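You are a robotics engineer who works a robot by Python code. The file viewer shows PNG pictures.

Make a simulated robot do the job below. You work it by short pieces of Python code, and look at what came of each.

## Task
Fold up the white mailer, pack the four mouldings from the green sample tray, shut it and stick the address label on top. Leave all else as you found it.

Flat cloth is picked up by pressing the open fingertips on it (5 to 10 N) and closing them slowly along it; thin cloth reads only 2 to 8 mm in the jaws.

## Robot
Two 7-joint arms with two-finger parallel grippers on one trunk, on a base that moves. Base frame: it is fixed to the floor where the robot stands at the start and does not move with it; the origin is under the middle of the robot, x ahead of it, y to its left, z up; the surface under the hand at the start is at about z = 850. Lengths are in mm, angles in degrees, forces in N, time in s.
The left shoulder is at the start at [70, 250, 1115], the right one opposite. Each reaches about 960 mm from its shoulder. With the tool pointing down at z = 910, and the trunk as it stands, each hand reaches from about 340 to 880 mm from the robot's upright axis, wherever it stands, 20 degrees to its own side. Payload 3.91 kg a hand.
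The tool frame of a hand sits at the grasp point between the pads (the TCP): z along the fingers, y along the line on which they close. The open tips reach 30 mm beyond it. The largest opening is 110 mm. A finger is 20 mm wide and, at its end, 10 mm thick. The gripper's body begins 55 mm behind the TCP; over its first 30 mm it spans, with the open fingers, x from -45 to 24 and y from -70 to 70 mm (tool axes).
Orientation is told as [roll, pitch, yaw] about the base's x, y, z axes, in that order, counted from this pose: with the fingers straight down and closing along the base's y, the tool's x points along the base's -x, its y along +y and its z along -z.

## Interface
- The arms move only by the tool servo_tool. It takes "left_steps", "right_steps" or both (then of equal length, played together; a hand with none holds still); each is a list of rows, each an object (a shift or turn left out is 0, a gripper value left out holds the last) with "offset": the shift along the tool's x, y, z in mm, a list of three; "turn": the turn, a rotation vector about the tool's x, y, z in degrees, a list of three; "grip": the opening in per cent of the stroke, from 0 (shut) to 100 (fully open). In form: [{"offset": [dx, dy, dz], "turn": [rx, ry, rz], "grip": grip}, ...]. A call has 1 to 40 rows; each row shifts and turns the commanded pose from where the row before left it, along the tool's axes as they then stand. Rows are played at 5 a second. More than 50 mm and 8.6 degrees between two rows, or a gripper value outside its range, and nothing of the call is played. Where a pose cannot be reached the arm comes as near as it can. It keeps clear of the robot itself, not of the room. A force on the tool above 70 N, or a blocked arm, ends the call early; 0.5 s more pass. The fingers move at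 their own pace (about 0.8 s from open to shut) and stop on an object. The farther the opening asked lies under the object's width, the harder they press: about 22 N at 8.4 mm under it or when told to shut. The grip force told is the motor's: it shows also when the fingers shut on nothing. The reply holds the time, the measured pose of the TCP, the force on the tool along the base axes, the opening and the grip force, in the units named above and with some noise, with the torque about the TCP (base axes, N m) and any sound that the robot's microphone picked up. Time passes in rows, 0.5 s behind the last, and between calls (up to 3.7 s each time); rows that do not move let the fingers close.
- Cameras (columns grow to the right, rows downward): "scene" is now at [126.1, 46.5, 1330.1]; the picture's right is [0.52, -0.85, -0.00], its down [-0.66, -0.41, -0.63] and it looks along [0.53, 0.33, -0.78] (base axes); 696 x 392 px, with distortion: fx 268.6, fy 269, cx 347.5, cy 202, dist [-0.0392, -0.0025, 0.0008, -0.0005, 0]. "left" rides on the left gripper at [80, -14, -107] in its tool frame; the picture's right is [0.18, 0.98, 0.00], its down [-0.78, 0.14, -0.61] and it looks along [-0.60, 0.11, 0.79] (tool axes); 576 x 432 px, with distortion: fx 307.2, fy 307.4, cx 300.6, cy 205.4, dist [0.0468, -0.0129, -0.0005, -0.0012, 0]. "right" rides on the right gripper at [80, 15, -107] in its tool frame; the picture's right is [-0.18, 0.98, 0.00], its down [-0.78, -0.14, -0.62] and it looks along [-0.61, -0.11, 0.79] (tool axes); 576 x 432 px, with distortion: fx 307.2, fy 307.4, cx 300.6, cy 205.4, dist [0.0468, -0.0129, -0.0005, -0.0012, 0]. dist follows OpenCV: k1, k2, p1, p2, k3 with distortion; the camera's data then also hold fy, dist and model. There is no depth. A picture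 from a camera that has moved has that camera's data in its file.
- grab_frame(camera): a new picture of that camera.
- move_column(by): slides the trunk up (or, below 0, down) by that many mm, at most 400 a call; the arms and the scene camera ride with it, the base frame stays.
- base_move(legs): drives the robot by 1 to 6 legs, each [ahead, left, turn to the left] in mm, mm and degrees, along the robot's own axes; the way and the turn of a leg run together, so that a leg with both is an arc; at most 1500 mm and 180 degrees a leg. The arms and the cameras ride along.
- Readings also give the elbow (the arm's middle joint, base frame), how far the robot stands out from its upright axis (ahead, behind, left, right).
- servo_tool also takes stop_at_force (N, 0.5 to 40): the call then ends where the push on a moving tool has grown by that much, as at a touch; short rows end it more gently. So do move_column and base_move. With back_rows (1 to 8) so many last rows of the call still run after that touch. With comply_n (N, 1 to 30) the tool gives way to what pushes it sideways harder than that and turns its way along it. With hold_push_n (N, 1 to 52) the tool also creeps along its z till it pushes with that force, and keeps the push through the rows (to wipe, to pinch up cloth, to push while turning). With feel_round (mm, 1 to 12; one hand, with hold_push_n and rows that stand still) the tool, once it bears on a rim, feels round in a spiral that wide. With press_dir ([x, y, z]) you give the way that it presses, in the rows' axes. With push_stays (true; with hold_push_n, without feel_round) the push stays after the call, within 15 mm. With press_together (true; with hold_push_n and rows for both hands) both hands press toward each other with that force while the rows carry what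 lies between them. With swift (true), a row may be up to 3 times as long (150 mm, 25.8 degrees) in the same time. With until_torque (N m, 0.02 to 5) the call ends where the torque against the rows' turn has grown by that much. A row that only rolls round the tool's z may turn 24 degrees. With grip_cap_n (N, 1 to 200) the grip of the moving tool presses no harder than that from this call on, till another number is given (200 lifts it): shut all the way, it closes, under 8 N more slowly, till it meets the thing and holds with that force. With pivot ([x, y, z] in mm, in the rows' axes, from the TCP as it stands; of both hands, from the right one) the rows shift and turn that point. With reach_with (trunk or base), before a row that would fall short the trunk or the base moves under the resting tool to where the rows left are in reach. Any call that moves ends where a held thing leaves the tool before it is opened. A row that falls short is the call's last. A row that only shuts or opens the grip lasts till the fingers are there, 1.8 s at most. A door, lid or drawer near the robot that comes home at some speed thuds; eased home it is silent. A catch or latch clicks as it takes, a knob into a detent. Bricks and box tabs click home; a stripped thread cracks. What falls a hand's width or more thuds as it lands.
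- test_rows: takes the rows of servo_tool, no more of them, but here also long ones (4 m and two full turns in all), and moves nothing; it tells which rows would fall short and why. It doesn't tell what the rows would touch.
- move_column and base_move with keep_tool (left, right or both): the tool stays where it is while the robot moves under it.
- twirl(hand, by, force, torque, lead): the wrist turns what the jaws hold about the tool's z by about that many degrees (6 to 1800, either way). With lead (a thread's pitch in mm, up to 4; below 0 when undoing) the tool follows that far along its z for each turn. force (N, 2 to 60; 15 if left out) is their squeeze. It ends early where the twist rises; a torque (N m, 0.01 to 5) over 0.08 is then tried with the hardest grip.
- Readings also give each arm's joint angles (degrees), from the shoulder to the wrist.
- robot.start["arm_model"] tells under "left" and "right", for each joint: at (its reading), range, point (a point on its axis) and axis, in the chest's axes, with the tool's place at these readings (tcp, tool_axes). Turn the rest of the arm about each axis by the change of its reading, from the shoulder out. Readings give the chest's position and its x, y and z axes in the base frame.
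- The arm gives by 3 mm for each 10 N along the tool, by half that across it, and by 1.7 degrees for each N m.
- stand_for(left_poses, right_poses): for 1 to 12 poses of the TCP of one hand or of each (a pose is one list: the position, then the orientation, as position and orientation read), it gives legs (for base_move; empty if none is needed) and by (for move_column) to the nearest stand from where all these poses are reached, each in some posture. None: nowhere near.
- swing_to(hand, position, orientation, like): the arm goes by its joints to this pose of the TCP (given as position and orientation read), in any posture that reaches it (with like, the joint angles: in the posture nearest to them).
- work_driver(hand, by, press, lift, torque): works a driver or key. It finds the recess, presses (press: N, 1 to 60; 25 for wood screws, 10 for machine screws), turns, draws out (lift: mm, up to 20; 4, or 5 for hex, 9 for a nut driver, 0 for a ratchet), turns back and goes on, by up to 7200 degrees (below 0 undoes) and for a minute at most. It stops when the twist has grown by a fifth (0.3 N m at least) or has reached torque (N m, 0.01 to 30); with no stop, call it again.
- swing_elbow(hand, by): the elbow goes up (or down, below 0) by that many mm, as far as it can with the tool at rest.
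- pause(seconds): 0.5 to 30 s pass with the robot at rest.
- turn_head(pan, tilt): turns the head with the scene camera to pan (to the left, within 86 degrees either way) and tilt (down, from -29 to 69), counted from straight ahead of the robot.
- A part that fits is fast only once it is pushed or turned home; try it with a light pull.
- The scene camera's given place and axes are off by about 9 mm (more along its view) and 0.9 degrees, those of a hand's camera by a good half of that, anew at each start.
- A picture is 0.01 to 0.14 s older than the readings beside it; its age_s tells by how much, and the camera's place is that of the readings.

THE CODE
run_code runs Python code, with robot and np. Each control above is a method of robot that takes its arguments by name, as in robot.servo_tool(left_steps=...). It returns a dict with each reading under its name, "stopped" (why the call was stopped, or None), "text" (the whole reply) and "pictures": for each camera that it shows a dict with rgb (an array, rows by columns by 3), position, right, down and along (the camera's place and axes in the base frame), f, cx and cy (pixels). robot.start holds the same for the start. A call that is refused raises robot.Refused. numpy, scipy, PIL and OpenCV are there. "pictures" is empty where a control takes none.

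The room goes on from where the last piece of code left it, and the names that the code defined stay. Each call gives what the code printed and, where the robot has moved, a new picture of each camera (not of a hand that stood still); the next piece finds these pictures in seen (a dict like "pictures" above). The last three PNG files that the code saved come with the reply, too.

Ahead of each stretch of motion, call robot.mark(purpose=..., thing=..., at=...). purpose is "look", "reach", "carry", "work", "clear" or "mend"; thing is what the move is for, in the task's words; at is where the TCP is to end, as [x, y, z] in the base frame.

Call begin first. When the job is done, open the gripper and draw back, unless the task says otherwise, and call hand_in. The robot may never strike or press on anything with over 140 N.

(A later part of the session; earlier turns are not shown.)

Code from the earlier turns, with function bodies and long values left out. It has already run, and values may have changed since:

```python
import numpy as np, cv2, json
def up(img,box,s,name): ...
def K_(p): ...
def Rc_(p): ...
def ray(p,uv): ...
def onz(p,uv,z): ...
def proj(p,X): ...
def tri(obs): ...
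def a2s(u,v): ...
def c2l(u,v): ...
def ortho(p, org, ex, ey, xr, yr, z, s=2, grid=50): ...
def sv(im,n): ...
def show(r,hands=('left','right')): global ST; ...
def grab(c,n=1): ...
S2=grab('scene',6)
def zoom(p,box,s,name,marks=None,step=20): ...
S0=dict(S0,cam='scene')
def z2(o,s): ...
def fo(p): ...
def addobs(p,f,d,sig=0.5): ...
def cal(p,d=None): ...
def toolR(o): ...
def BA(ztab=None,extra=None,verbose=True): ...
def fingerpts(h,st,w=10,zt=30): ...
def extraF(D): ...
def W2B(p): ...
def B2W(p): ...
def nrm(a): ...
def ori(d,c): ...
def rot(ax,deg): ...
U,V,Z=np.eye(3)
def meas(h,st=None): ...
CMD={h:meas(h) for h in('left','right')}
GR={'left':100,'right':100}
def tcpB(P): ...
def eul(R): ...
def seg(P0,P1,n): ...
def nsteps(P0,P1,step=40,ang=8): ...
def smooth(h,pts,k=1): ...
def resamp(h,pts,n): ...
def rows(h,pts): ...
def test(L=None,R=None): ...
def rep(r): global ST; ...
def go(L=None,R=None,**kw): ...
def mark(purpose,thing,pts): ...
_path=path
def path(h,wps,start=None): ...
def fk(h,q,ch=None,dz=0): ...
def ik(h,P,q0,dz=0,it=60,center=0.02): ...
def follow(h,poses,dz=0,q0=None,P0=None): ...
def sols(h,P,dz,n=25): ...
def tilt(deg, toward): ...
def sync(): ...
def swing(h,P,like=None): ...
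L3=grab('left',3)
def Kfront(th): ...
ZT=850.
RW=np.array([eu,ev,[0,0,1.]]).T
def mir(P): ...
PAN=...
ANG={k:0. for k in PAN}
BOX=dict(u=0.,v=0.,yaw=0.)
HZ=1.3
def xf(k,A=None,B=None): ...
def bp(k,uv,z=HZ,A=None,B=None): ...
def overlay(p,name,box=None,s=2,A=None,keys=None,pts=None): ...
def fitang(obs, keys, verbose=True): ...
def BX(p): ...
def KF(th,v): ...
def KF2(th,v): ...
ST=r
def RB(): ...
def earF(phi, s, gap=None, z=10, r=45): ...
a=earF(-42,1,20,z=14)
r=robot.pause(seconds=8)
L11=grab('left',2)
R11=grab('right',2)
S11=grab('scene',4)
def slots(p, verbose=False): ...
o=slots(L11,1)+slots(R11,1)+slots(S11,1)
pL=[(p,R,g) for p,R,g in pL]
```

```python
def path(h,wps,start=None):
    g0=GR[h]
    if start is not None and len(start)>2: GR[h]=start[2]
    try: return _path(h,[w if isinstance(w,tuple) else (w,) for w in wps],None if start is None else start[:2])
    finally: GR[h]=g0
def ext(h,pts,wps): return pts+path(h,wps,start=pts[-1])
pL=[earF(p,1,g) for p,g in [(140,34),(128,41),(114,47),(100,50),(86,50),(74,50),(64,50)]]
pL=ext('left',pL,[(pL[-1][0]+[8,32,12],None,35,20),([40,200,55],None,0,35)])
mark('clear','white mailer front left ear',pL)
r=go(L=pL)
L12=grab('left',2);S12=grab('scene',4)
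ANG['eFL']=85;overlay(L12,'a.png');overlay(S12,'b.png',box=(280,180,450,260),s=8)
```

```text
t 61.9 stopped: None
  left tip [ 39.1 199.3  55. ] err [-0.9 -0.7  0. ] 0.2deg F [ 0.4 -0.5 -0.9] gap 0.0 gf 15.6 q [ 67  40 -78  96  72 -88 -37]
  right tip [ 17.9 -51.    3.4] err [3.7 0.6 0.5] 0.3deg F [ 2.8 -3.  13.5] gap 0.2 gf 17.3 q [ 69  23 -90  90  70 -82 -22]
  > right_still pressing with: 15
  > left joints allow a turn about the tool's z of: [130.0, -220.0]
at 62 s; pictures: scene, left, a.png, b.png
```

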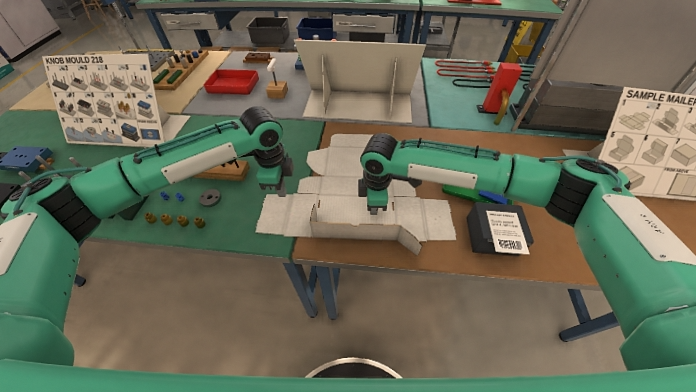

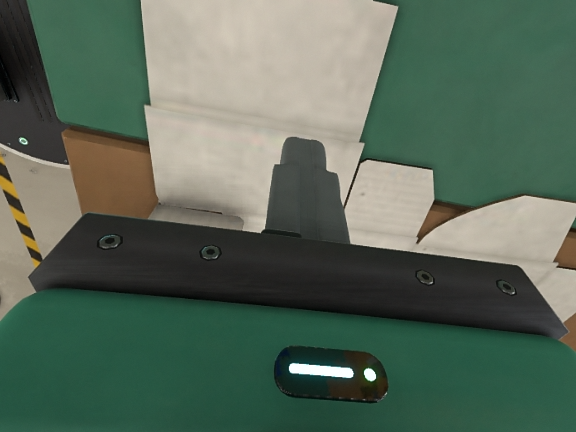

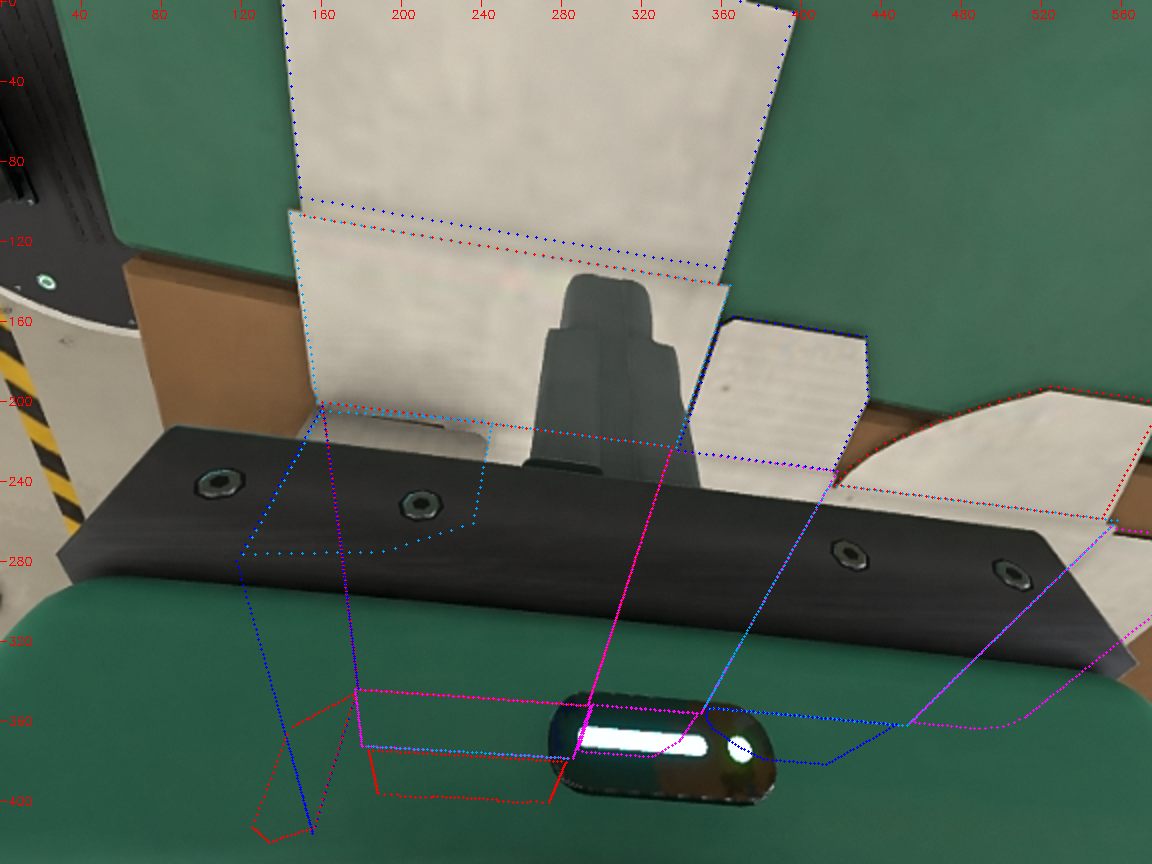

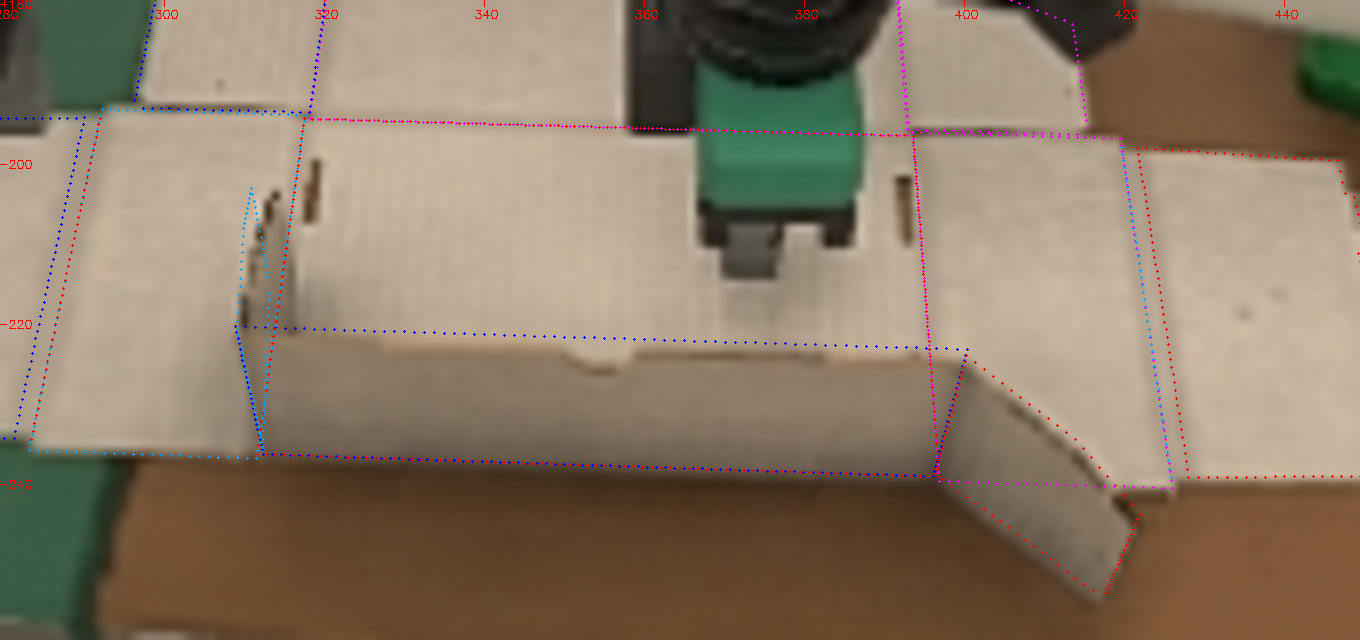

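```python
ANG['eFL']=91;ANG['F']=88.5
zoom(S2,(90,70,260,205),7,'a.png');zoom(S0,(50,75,220,205),7,'b.png');zoom(L3,(140,70,380,250),5,'c.png')
```

```text
at 62 s; pictures: a.png, b.png, c.png
```

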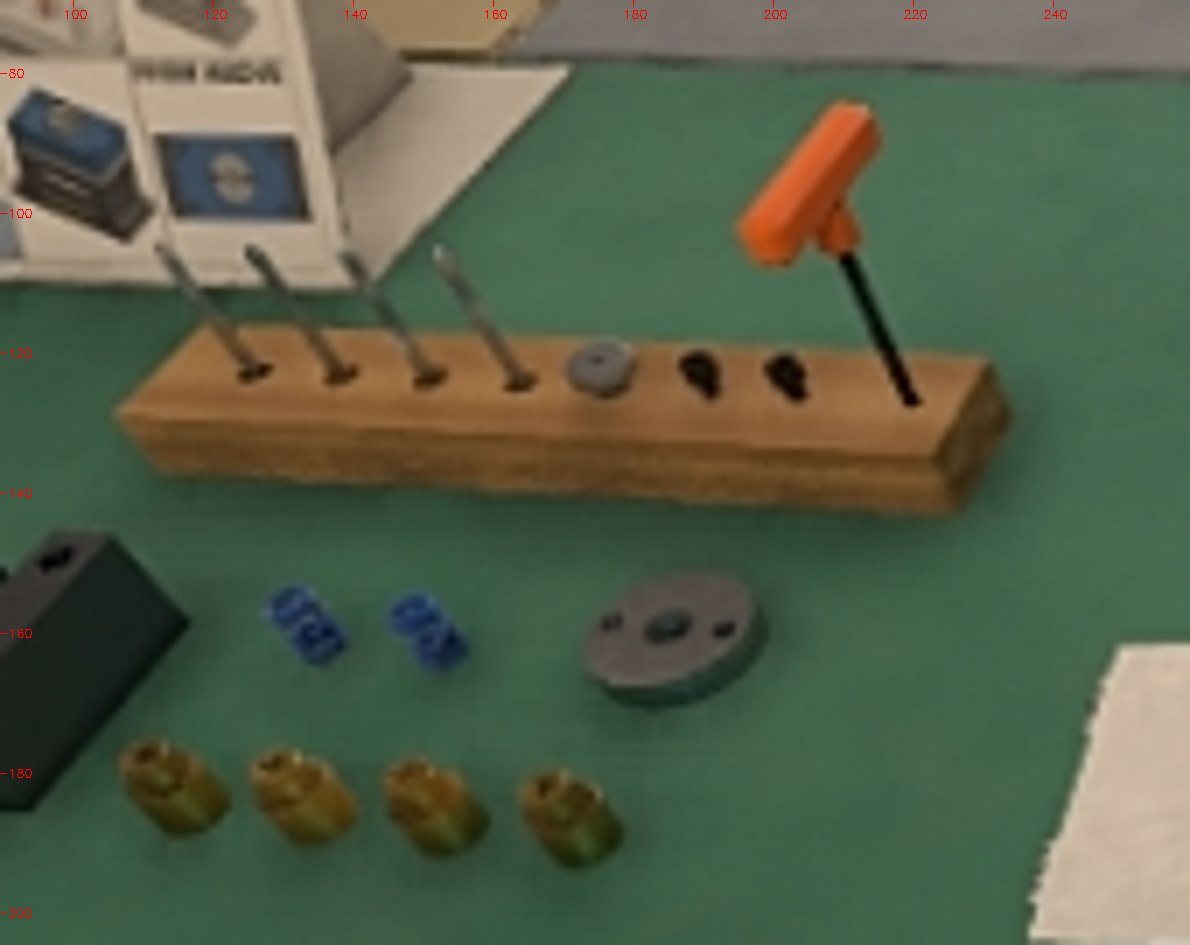

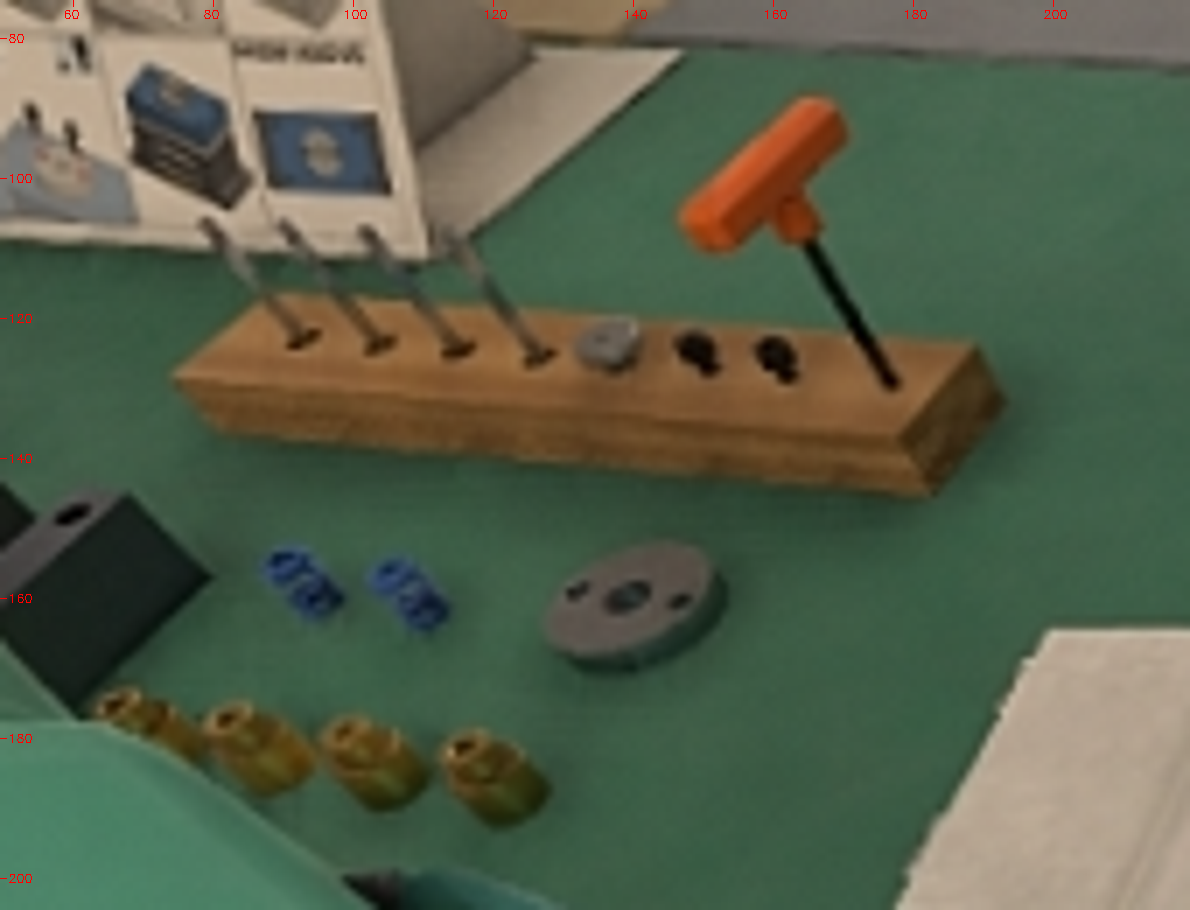

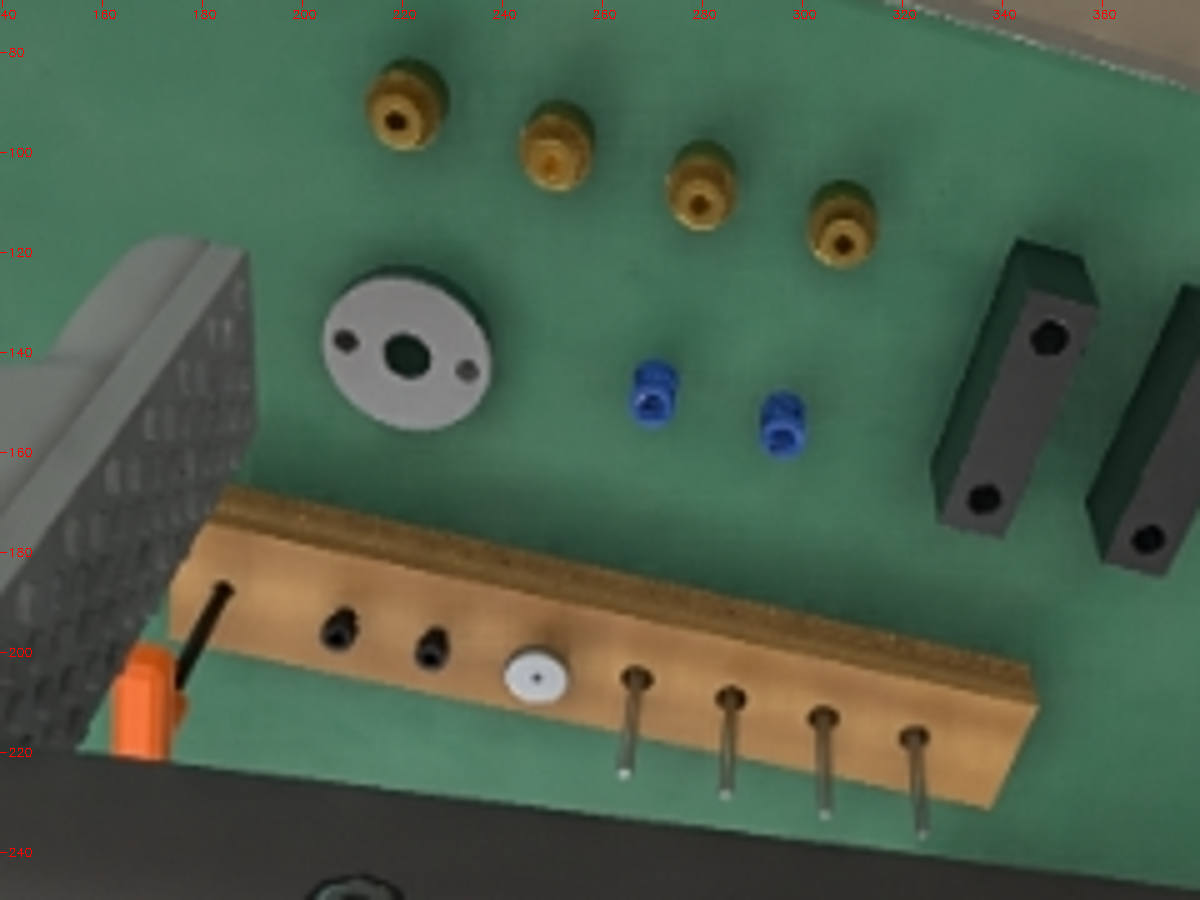

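```python
a=z2((90,70),7);b=z2((50,75),7);c=z2((140,70),5)
def T3(*obs):
    X,e=tri([(cal(p),np.array(uv)) for p,uv in obs]);return B2W(X),np.abs(e).max()
print('key hole',T3((S2,a(912,401)),(S0,b(892,384)),(L3,c(224,589))))
print('handle near end',T3((S2,a(772,236)),(S0,b(714,222)),(L3,c(147,665))))
print('handle far end',T3((S2,a(850,125)),(S0,b(818,120))))
print('stand corners',B2W(onz(cal(S2),[a(955,515),a(1012,412)],850)),T3((S2,a(115,413)),(S0,b(173,376)),(L3,c(1039,707))))
print('disc',T3((S2,a(668,627)),(L3,c(407,356))),'brass',T3((S2,a(548,788)),(L3,c(396,121))))
zoom(S12,(215,100,445,235),6,'a.png')
```

```text
key hole (array([172.2, 365. ,  30. ]), np.float64(0.2))
handle near end (array([139.2, 368.1, 122.7]), np.float64(0.5))
handle far end (array([206.2, 362.3, 123.9]), np.float64(0.2))
stand corners [[140.4 350.1   0. ]
 [203.5 344.3   0. ]] (array([181.4, 698.2,  27.2]), np.float64(0.3))
disc (array([ 69.2, 431.5,  11.3]), np.float64(0.3)) brass (array([-21.1, 430.8,  26. ]), np.float64(0.2))
at 62 s; pictures: a.png
```

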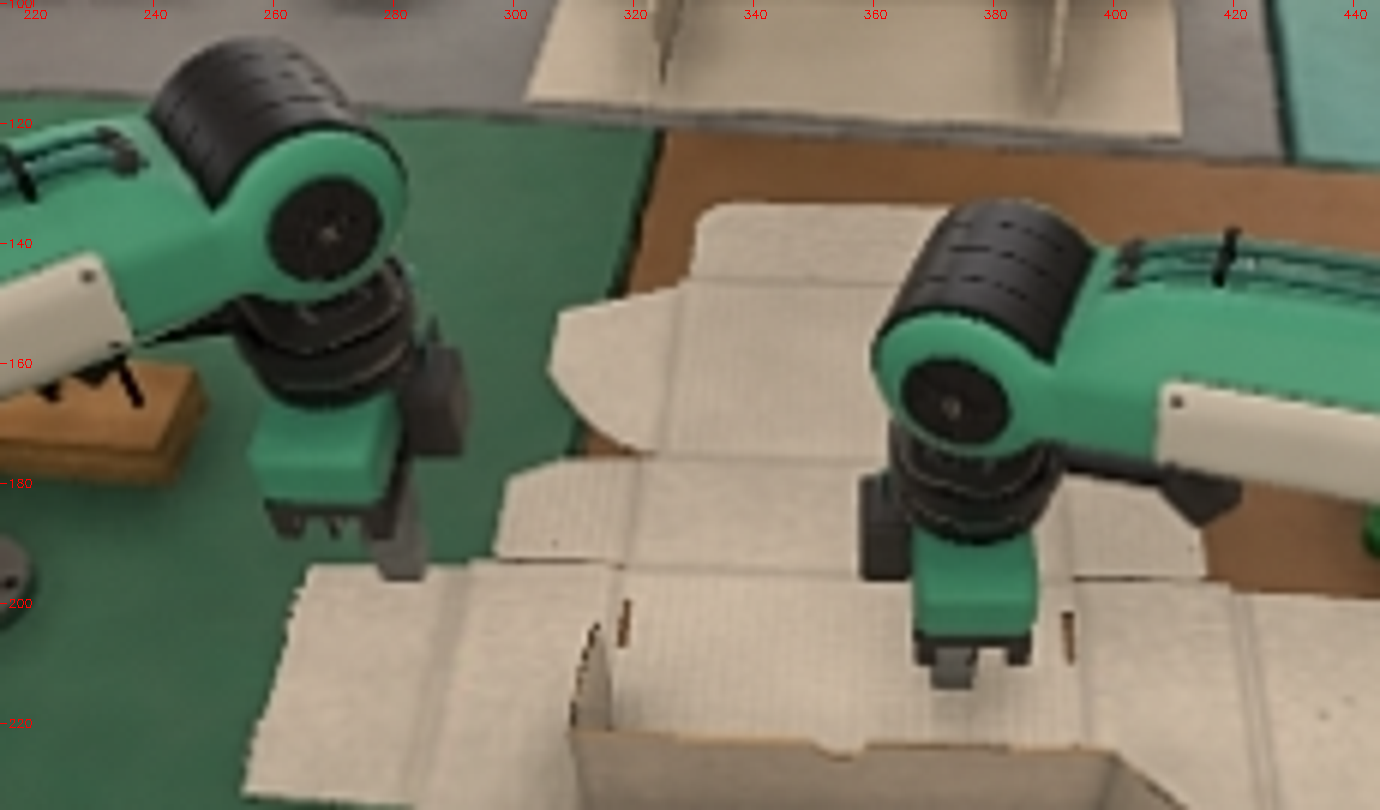

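```python
def boxpts(x,y,z,d=5):
    g=[np.linspace(a,b,max(2,int(abs(b-a)/d)+1)) for a,b in(x,y,z)]
    P=np.stack(np.meshgrid(*g,indexing='ij'),-1).reshape(-1,3)
    m=np.zeros(len(P),bool)
    for i,(a,b) in enumerate((x,y,z)): m|=np.isclose(P[:,i],a)|np.isclose(P[:,i],b)
    return P[m]
def cylz(r,z0,z1): return np.array([[r*np.cos(a),r*np.sin(a),z] for a in np.linspace(0,6.28,24) for z in np.arange(z0,z1,6)])
def handpts(h,g):
    w=g*1.1/2;cy=-14 if h=='left' else 15;D={}
    D['fing']=np.vstack([boxpts((-10,10),(s*w,s*(w+9.5)),(-27,0),3) for s in(1,-1)]+[boxpts((-10,10),(s*w,s*(w+14)),(-85,-27),3) for s in(1,-1)])
    D['body']=np.vstack([boxpts((-22,24),(-70,70),(-135,-85)),boxpts((-45,-22),(-25,25),(-150,-95)),cylz(35,-200,-135),cylz(48,-260,-185)])
    D['cam']=np.vstack([boxpts((62,105),(cy-22,cy+22),(-172,-125)),boxpts((24,62),(cy-15,cy+15),(-175,-150))])
    return D
OBST={'key':((128,218),(352,380),(0,137)),'stand':((138,245),(343,700),(0,32)),'pins':((165,225),(500,680),(0,100)),'small':((-40,105),(400,600),(0,30)),
 'tray':((50,300),(-530,-262),(0,24)),'disp':((-125,25),(-425,-296),(0,95))}
def dbox(P,b):
    lo=np.array([x[0] for x in b]);hi=np.array([x[1] for x in b]);return np.linalg.norm(np.maximum(0,np.maximum(lo-P,P-hi)),axis=1)
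def dpanel(P,k,A=None):
    R,t=xf(k,A);Q=(P-t)@R;poly=np.array(PAN[k][3],float);q=Q[:,:2];dm=np.full(len(q),1e9);ins=np.zeros(len(q),bool)
    for i in range(len(poly)):
        a,b=poly[i],poly[(i+1)%len(poly)];s=np.clip((q-a)@(b-a)/((b-a)@(b-a)),0,1);dm=np.minimum(dm,np.linalg.norm(q-a-s[:,None]*(b-a),axis=1))
        if a[1]!=b[1]: ins^=((a[1]>q[:,1])!=(b[1]>q[:,1]))&(q[:,0]<a[0]+(q[:,1]-a[1])*(b[0]-a[0])/(b[1]-a[1]))
    return np.hypot(np.where(ins,0,dm),Q[:,2]-HZ)
def world(h,q): return {k:v@q[1].T+q[0] for k,v in handpts(h,q[2]).items()}
from scipy.spatial import cKDTree
def clear(h,pts,As=None,other=None,lim=12,every=1,q0=None,skip=(),arm=True):
    q=np.array(q0 if q0 is not None else ST[h+'_joint angles'],float);oh='left' if h=='right' else 'right'
    other=other or (*CMD[oh],GR[oh]);T=cKDTree(np.vstack(list(world(oh,other).values())))
    for i,P in enumerate(pts):
        if arm: q,e,m=ik(h,P,q,it=6,center=0.003)
        if i%every and i<len(pts)-1: continue
        D=world(h,P);out=[];A=dict(ANG,**(As[i] if As else {}))
        for nm,X in D.items():
            for k,b in OBST.items():
                d=dbox(X,b).min()
                if d<2*lim: out.append('%s-%s %.0f'%(nm,k,d))
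            if nm!='fing' and X[:,2].min()<lim: out.append('%s-table %.0f'%(nm,X[:,2].min()))
            for k in PAN:
                if k in skip or (nm=='fing' and abs(bp(k,PAN[k][3],A=A)[:,2]).max()<3): continue
                d=dpanel(X,k,A).min()
                if d<(lim if nm!='fing' else 5): out.append('%s-%s %.0f'%(nm,k,d))
            d=T.query(X)[0].min()
            if d<2*lim: out.append('%s-other %.0f'%(nm,d))
        if arm:
            J=fk(h,q)[2];X=np.linspace(J[3],J[5],30)
            for k,b in OBST.items():
                d=dbox(X,b).min()-48
                if d<2*lim: out.append('arm-%s %.0f'%(k,d))
            for k in PAN:
                d=dpanel(X,k,A).min()-48
                if d<lim: out.append('arm-%s %.0f'%(k,d))
        print(i,P[0].round(),('q%s m%.0f e%.0f'%(q.round().astype(int),m,e)) if arm else '',', '.join(out))
    return q
def HD(tau,az,s=1):
    # fingers leaning tau from the vertical toward the box middle (az>0: also toward the robot), camera outward
    w=np.array([-np.sin(np.radians(az)),-s*np.cos(np.radians(az)),0]);return RB()@ori(tilt(tau,w),-w)
RH2=(BX([-44,-32,10]),RB()@ori(-Z,-U),100)
# phase 1: flap edge lifted by the finger's inner lower edge
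def flapL(phi,tau,pre=2.0,hl=0,ub=224):
    t=np.radians(phi);E=BX([ub,103+(65.5-pre)*np.cos(t),hl+(65.5-pre)*np.sin(t)]);R=HD(tau,0)
    return (E+10*R[:,0],R,0)
p1=[flapL(p,t) for p,t in[(0,0),(10,4),(20,10),(30,17),(40,24),(48,31),(52,38)]]
def backL(th,r,v,tau,az):
    t=np.radians(th);rad=np.array([np.cos(t),0,np.sin(t)]);out=RB()@np.array([np.sin(t),0,-np.cos(t)]);R=HD(tau,az)
    sup=10*abs(out@R[:,0])+8.5*abs(out@R[:,1])
    return (BX(np.array([71.5,v,1.0])+r*rad)+(1+sup)*out,R,0)
p2=[(45,105,92,45,25),(60,100,90,45,35),(75,90,88,45,35),(90,62,85,42,35),(110,58,85,38,35),(130,58,85,35,30),(150,58,85,32,25)]
clear('left',p1+[backL(*a) for a in p2],As=[dict(dL=p) for p in(0,10,20,30,40,48,52)]+[dict(B=a[0],lid=min(0,92-a[0])) for a in p2],other=RH2)
clear('right',[RH2]*3,As=[dict(B=90),dict(B=120,lid=-30),dict(B=150,lid=-60)]);
```

```text
0 [237. 168.   0.] q[ 72   7 -78  29  73 -79 -71] m27 e1 
1 [237. 167.  10.] q[ 72  10 -76  31  76 -79 -72] m29 e0 fing-dL 1
2 [236. 164.  20.] q[ 72  12 -73  33  79 -79 -74] m31 e0 fing-dL 1
3 [236. 159.  29.] q[ 71  13 -69  33  83 -78 -76] m31 e0 fing-dL 1
4 [236. 152.  37.] q[ 70  14 -66  33  87 -78 -80] m31 e0 fing-dL 0
5 [236. 145.  42.] q[ 69  14 -62  31  92 -78 -83] m29 e0 fing-dL 0
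6 [235. 141.  44.] q[ 68  14 -58  28  96 -79 -88] m26 e0 fing-dL 1, cam-key 21
7 [164.  86.  66.] q[  67   11  -58   32  100  -93 -102] m22 e0 fing-lid 0, fing-dL 0, body-lid 10, body-dL 0
8 [143.  85.  81.] q[  68   11  -60   34  100 -100 -107] m15 e0 fing-lid 0, fing-dL 0, body-lid 2, body-dL 0, body-tuck 11
9 [117.  84.  84.] q[  65   16  -59   47  101  -98 -100] m17 e0 fing-lid 0, fing-dL 2, body-dL 0
10 [92. 82. 63.] q[ 61  20 -61  56 100 -94 -96] m21 e0 fing-B 0, fing-lid 3, body-dL 0
11 [70. 83. 59.] q[ 60  23 -62  66  97 -92 -91] m23 e0 fing-B 0, body-dL 0
12 [49. 84. 50.] q[ 57  27 -63  75  95 -87 -82] m28 e0 fing-B 0, body-dL 0
13 [34. 85. 37.] q[ 56  30 -64  81  91 -82 -75] m33 e0 fing-B 0, body-lid 6, body-dL 0
0 [-40. -29.  10.] q[ 60  22 -81  98  62 -91  68] m24 e75 
1 [-40. -29.  10.] q[ 60  22 -80  98  62 -92  76] m23 e0 
2 [-40. -29.  10.] q[ 60  22 -81  98  62 -92  76] m23 e0 body-lid 5, body-tuck 3, arm-tuck 2
at 62 s; pictures: none, as the robot has not moved
```

```python
CMD['right']=meas('right')
pR=path('right',[(CMD['right'][0]+[-4,1,12],None,0,12),(BX([-20,-42,16]),RB()@ori(-Z,[-1,-0.7,0]),35,15),(BX([-44,-32,12]),RH2[1],100,15),(BX([-44,-32,6]),None,100,6)])
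E0=flapL(0,0,pre=-6)
pL=path('left',[([170,195,42],None,0,30),(E0[0]+[0,2,18],E0[1],0,25),(E0[0]+[0,0,7],None,0,8)])
clear('right',pR,every=3);test(L=pL,R=pR)
mark('reach','white mailer dust flap',pL)
r=go(L=pL,R=pR)
mark('work','white mailer floor (hold down)',pR)
r=go(R=path('right',[(None,None,None,None,7)]),hold_push_n=25,push_stays=True)
L13=grab('left',2);overlay(L13,'a.png')
```

```text
0 [ 16. -50.   9.] q[ 69  22 -90  90  70 -83 -22] m32 e0 
3 [  6. -47.  16.] q[ 69  23 -88  92  70 -84  -6] m31 e0 
6 [ -5. -44.  16.] q[ 67  23 -87  93  68 -86  17] m29 e0 
9 [-17. -40.  16.] q[ 66  23 -85  95  67 -87  39] m28 e0 
12 [-31. -33.  14.] q[ 64  22 -84  97  65 -89  62] m26 e0 
15 [-40. -29.   6.] q[ 62  22 -84  98  64 -89  77] m26 e0 
16 every row is in reach
t 66.3 stopped: None
  left tip [237.5 177.8   7.5] err [0.5 2.1 0.5] 0.2deg F [ 0.2  0.2 -0.5] gap 0.0 gf 16.8 q [ 72  10 -77  33  72 -80 -69]
  right tip [-43.  -28.5   2.5] err [-2.8  0.3 -3.5] 0.5deg F [ 0.7 -1.3  8.8] gap 109.3 gf 0.1 q [ 59  22 -80  99  61 -92  76]
  > left joints allow a turn about the tool's z of: [100.0, -240.0]
  > right joints allow a turn about the tool's z of: [120.0, -250.0]
t 67.9 stopped: None
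  left tip [237.3 177.1   7.7] err [0.4 1.4 0.7] 0.2deg F [-0.2  0.  -0.2] gap 0.0 gf 15.8 q [ 72  10 -77  32  72 -80 -70]
  right tip [-43.  -28.5   2.4] err [-2.7  0.3 -3.6] 0.4deg F [-1.5 -1.5 24.4] gap 109.3 gf 0.0 q [ 59  22 -80  98  61 -92  75]
  > left_mean force: [-0.14, 0.13, 0.0]
  > right_mean force: [1.01, -2.33, 23.09]
  > right_still pressing with: 25
  > right joints allow a turn about the tool's z of: [120.0, -250.0]
at 68 s; pictures: scene, right, left, a.png
```

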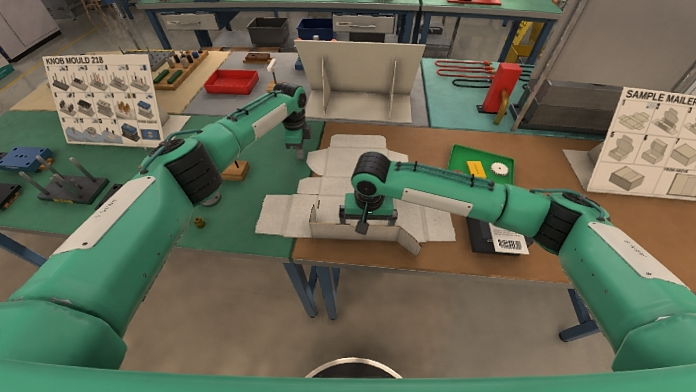

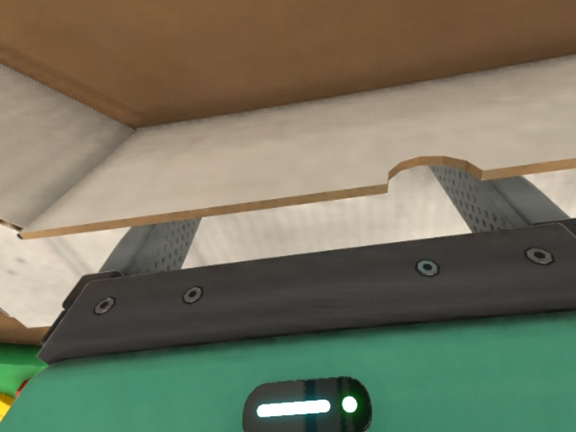

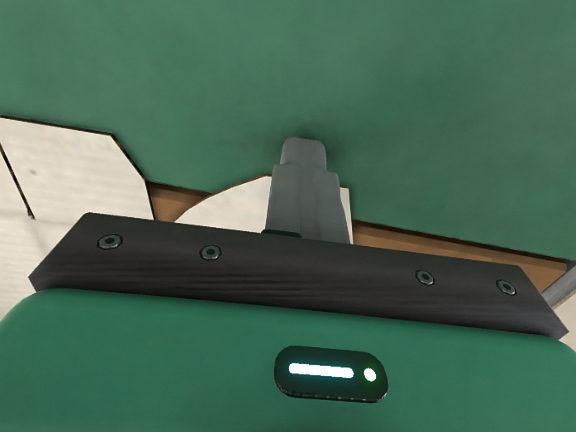

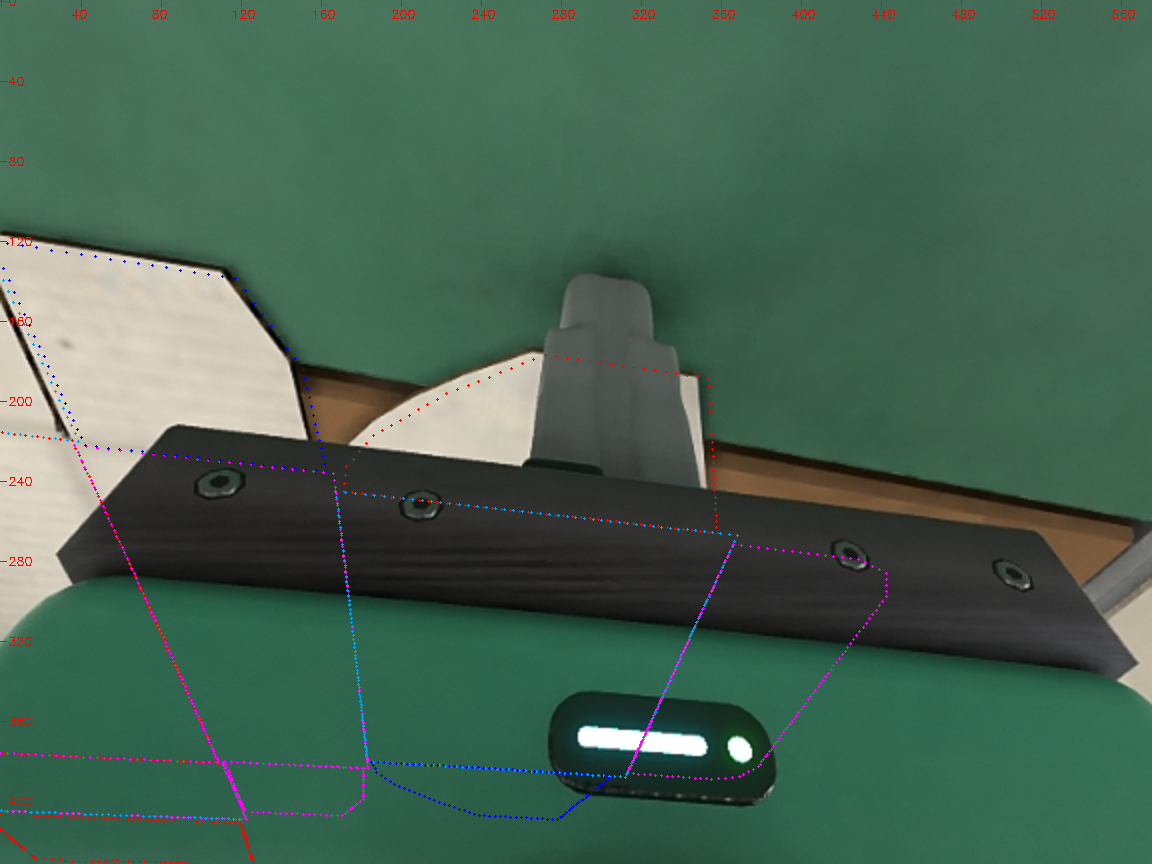

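```python
g=z2((0,0),2);R13=grab('right',2)
fitang([(L13,'eBL',(129,178),g(224,270)),(L13,'dL',(209,168.5),g(528,352)),(L13,'dL',(257,168.5),g(697,378)),(R13,'F',(-147.3,-111),(20,236)),(R13,'F',(-71.5,-111),(135,128))],['u','v','yaw','F'])
print(flapL(0,0,pre=0)[0])
pL=path('left',[(CMD['left'][0]+[0,-2,-4],None,0,2),(CMD['left'][0]+[0,-2,-10],None,0,0.5)])
mark('reach','white mailer dust flap',pL)
c0=CMD['left']
r=go(L=pL,stop_at_force=2)
r=robot.pause(seconds=0.6);rep(r)
```

```text
{'u': 0.7, 'v': 1.1, 'yaw': -2.6, 'F': 88.7} [-3.   3.6  0.9  1.2 -1.6 -0.  -0.9  0.9  5.5  0.1]
[232.5 169.3   0. ]
t 71.1 stopped: stopped in row 14 (left hand): the force on the tool changed by as much as was asked; the commanded pose now lies on the row's line, as far along as the tool got
  left tip [237.9 172.9  -0.6] err [ 1.  -0.9  2.4] 0.2deg F [ 0.8 -0.4  1.1] gap 0.0 gf 15.8 q [ 72   9 -77  30  72 -79 -70]
  right tip [-43.  -28.5   2.4] err [0. 0. 0.] 0.0deg F [-0.9 -2.4 24.7] gap 109.3 gf 0.0 q [ 59  22 -80  98  61 -92  75]
  > right_still pressing with: 25
  > left joints allow a turn about the tool's z of: [100.0, -240.0]
  > stopped in row 14 (left hand): the force on the tool changed by as much as was asked; the commanded pose now lies on the row's line, as far along as the tool got
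t 71.7 stopped: None
  left tip [237.9 172.8  -0.6] err [-0.  -0.1  0. ] 0.1deg F [ 1.3 -1.5  0.1] gap 0.0 gf 15.9 q [ 72   9 -77  30  72 -79 -70]
  right tip [-43.  -28.5   2.4] err [0. 0. 0.] 0.0deg F [ 0.6 -1.7 23. ] gap 109.3 gf 0.1 q [ 59  22 -80  98  61 -92  75]
  > left_mean force: [0.71, -0.92, 0.94]
  > right_mean force: [0.61, -2.21, 23.75]
  > right_still pressing with: 25
at 72 s; pictures: scene, left
```

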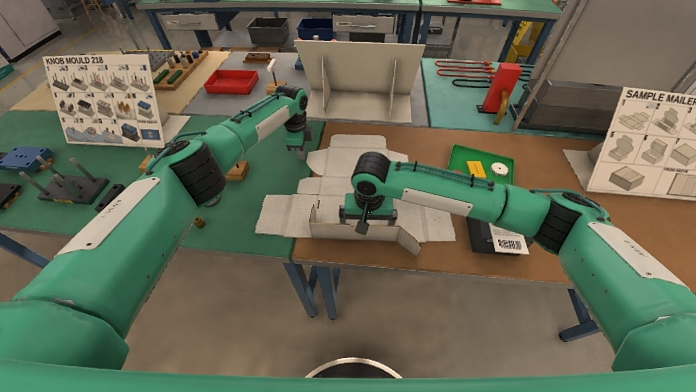

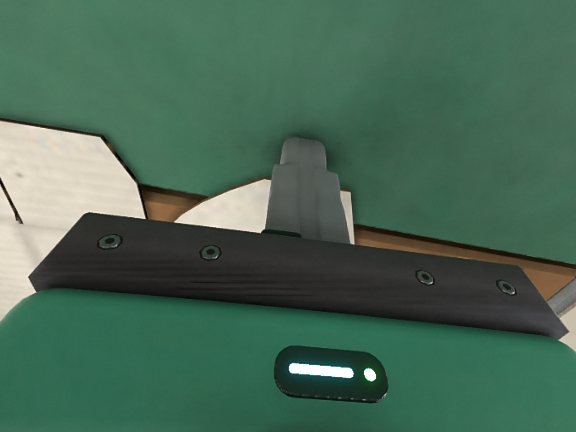

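```python
vb=RB()@V
pL=path('left',[(CMD['left'][0]-7.5*vb,None,0,0.6)])
mark('work','white mailer dust flap',pL)
r=go(L=pL,stop_at_force=3.5)
r=robot.pause(seconds=0.6);rep(r)
L14=grab('left',2);overlay(L14,'a.png',box=(0,100,400,260),s=3)
```

```text
t 74.7 stopped: None
  left tip [237.4 167.    0.4] err [-0.2  1.6  1. ] 0.2deg F [-0.8  2.1 -0.1] gap 0.0 gf 16.5 q [ 72   8 -77  30  72 -79 -70]
  right tip [-43.  -28.5   2.4] err [0. 0. 0.] 0.0deg F [-0.1 -3.5 23.9] gap 109.3 gf 0.1 q [ 59  22 -80  99  61 -92  75]
  > right_still pressing with: 25
  > left joints allow a turn about the tool's z of: [100.0, -240.0]
t 75.3 stopped: None
  left tip [237.5 167.    0.5] err [-0.1  1.6  1.1] 0.2deg F [ 0.2  2.5 -0.2] gap 0.0 gf 16.1 q [ 72   8 -77  30  72 -79 -70]
  right tip [-43.  -28.5   2.4] err [0. 0. 0.] 0.0deg F [-0.6 -3.4 23.8] gap 109.8 gf 0.1 q [ 59  22 -80  99  61 -92  75]
  > left_mean force: [-1.79, 1.97, -0.18]
  > right_mean force: [1.44, -3.4, 24.56]
  > right_still pressing with: 25
at 75 s; pictures: scene, left, a.png
```

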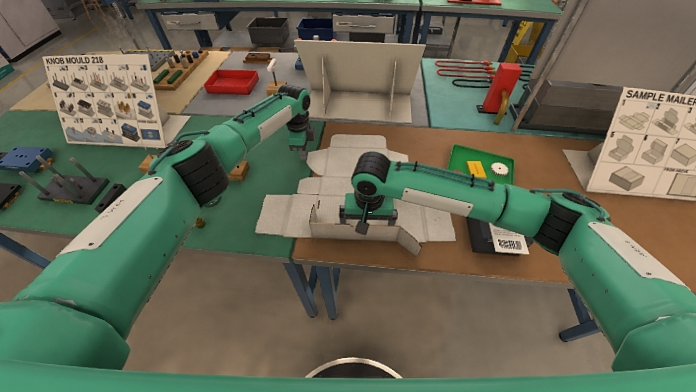

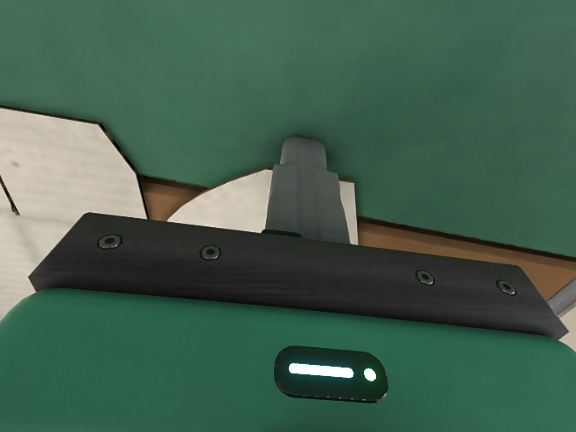

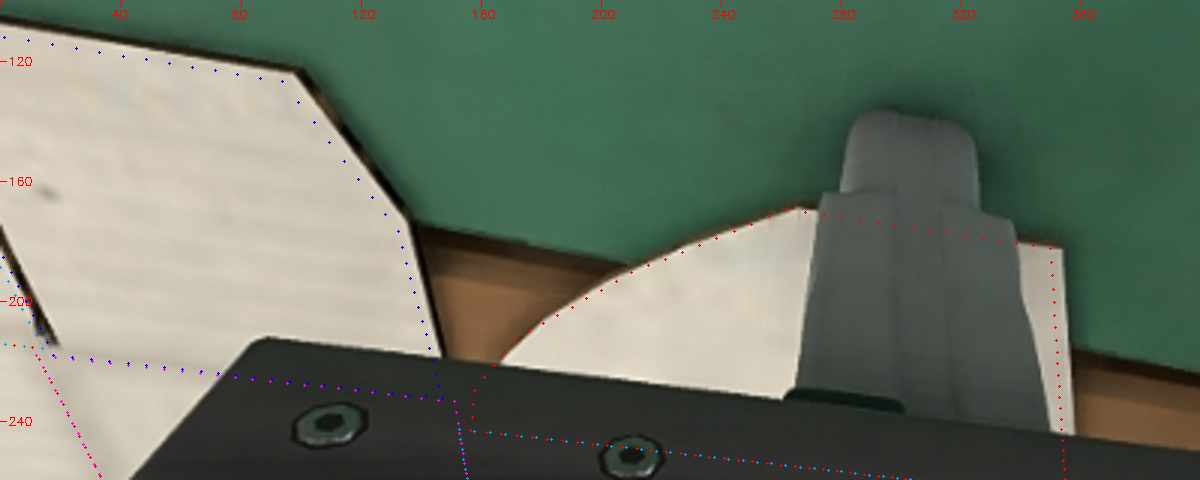

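```python
Pc=CMD['left'];E0=Pc[0]-10*Pc[1][:,0]
def flapA(phi,tau,extra):
    t=np.radians(phi);E=E0-vb*(64*(1-np.cos(t))+extra*np.cos(t))+Z*(64-extra)*np.sin(t);R=HD(tau,0)
    return (E+10*R[:,0],R,0)
pL=[flapA(*a) for a in[(0,0,0.8),(2,0,1.2),(6,1,1.5),(11,3,2),(17,6,2.5),(24,11,3),(31,17,3),(38,24,3),(45,31,3),(52,38,3)]]
r=go(L=pL)
L15=grab('left',2);S15=grab('scene',3);ANG['dL']=52
overlay(L15,'a.png');overlay(S15,'b.png',box=(270,100,440,250),s=6)
```

```text
t 78.3 stopped: None
  left tip [237.  138.4  41.2] err [ 0.6  1.6 -0.1] 0.3deg F [ 0.3 -0.1 -0.2] gap 0.0 gf 15.7 q [ 67  13 -55  28  93 -79 -88]
  right tip [-42.8 -28.5   2.4] err [0.1 0.  0. ] 0.3deg F [-1.2 -2.5 24.1] gap 109.8 gf 0.0 q [ 59  22 -80  98  61 -92  76]
  > right_still pressing with: 25
  > left joints allow a turn about the tool's z of: [80.0, -260.0]
at 78 s; pictures: scene, left, a.png, b.png
```

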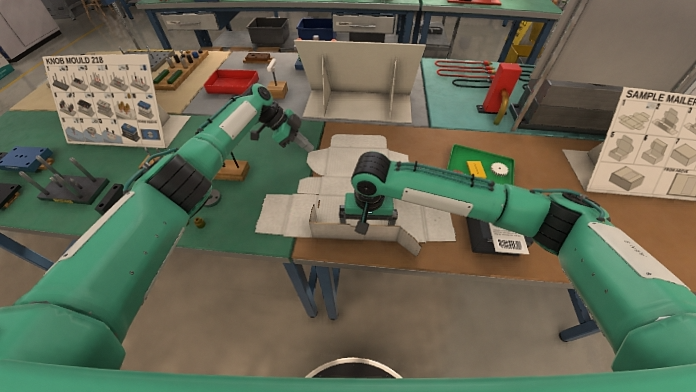

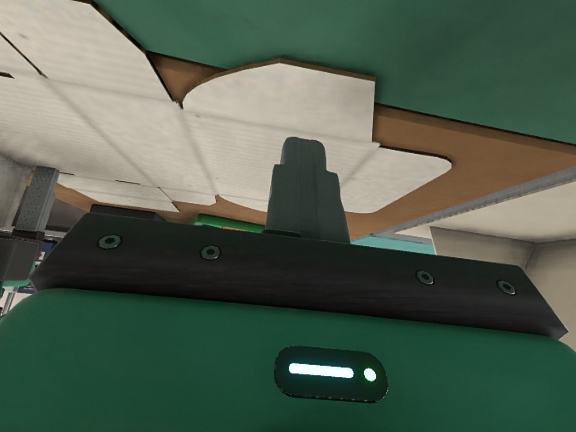

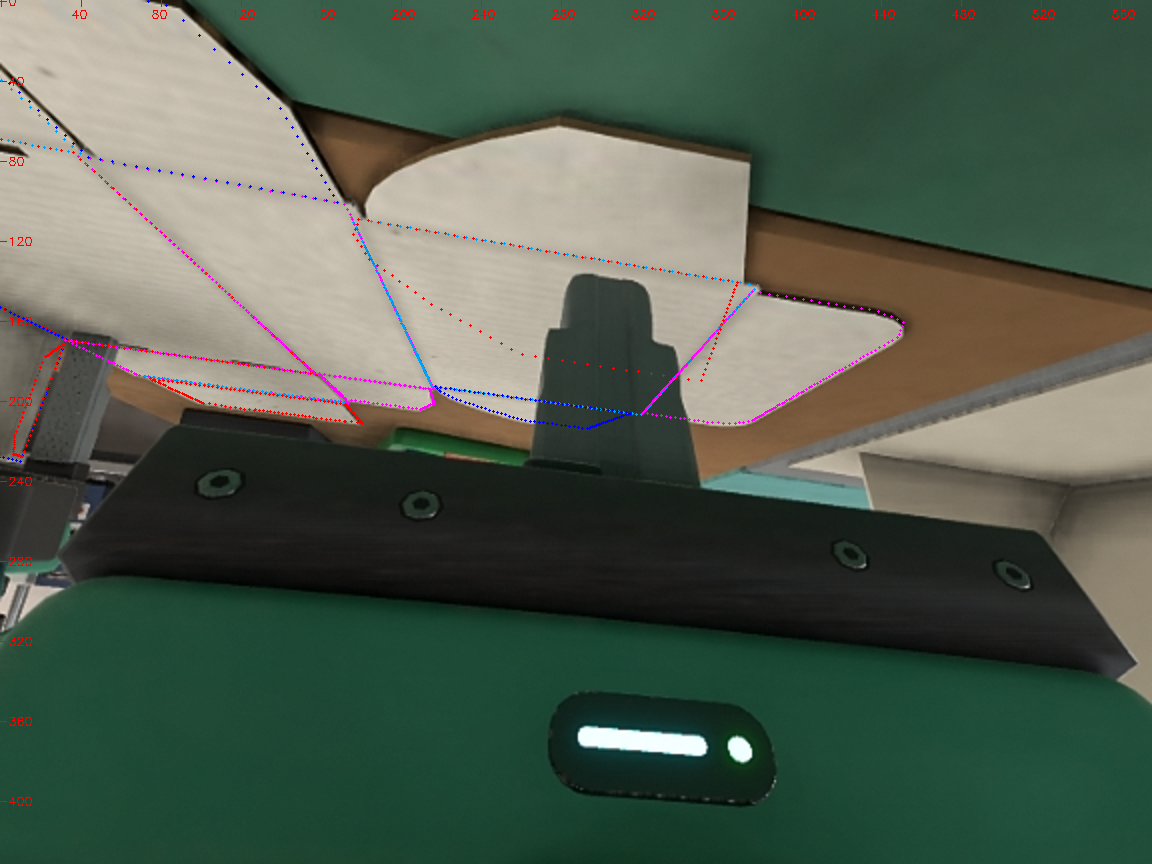

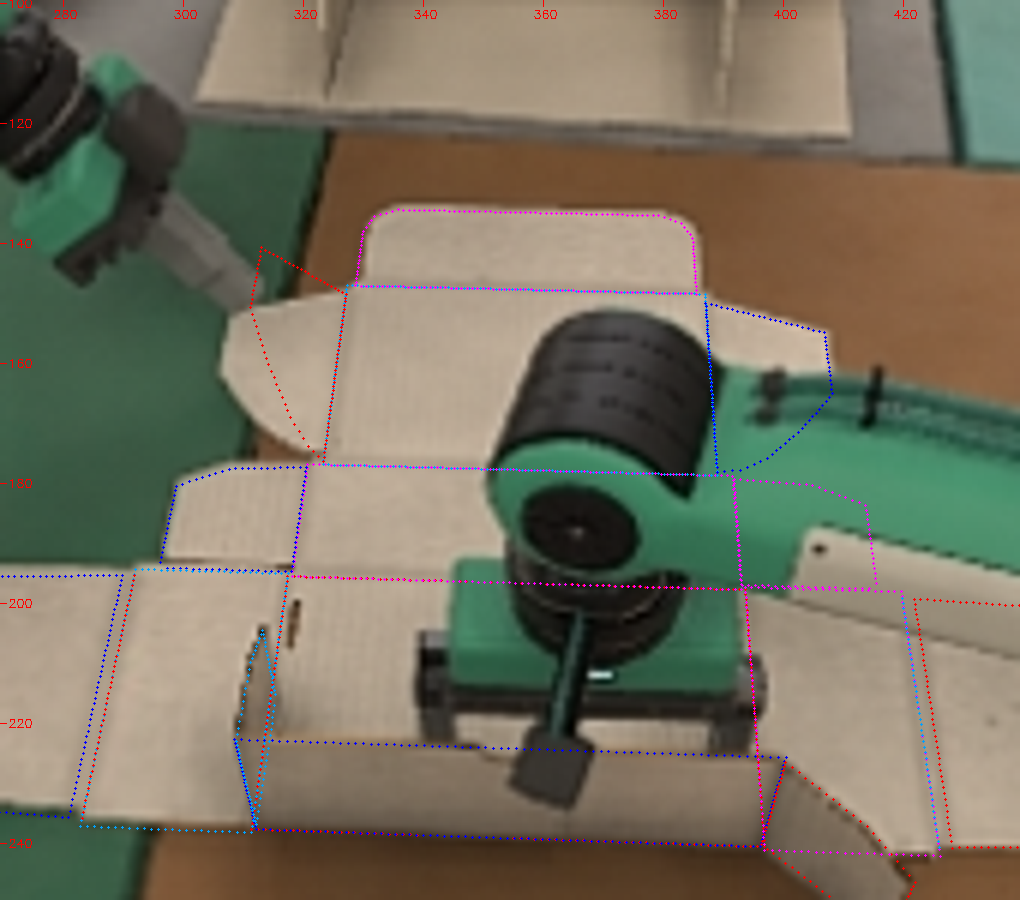

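```python
ANG['dL']=0
g=z2((0,0),2)
zoom(L15,(0,0,480,200),3,'a.png')
Rt,tt=xf('base')
sv(ortho(cal(R13),W2B(tt),RW@Rt[:,0],RW@Rt[:,1],(-85,-62),(-115,20),ZT+76.6,s=10,grid=5),'b.png')
fitang([(L15,'dL',(209,168.5),g(562,125),1.6),(L15,'dL',(257,168.5),g(751,161),1.6),(L15,'lid',(286.5,103),g(758,283),1.6),(L15,'lid',(149,103),g(366,217),1.6),(L15,'B',(74.5,111.5),g(93,156),1.6)],['u','v','dL'])
```

```text
{'u': 2.5, 'v': 1.8, 'dL': 1.9} [-1.7 -0.2  0.8  0.   2.4  1.3 -1.3  1.  -0.   0.8]
at 78 s; pictures: a.png, b.png
```

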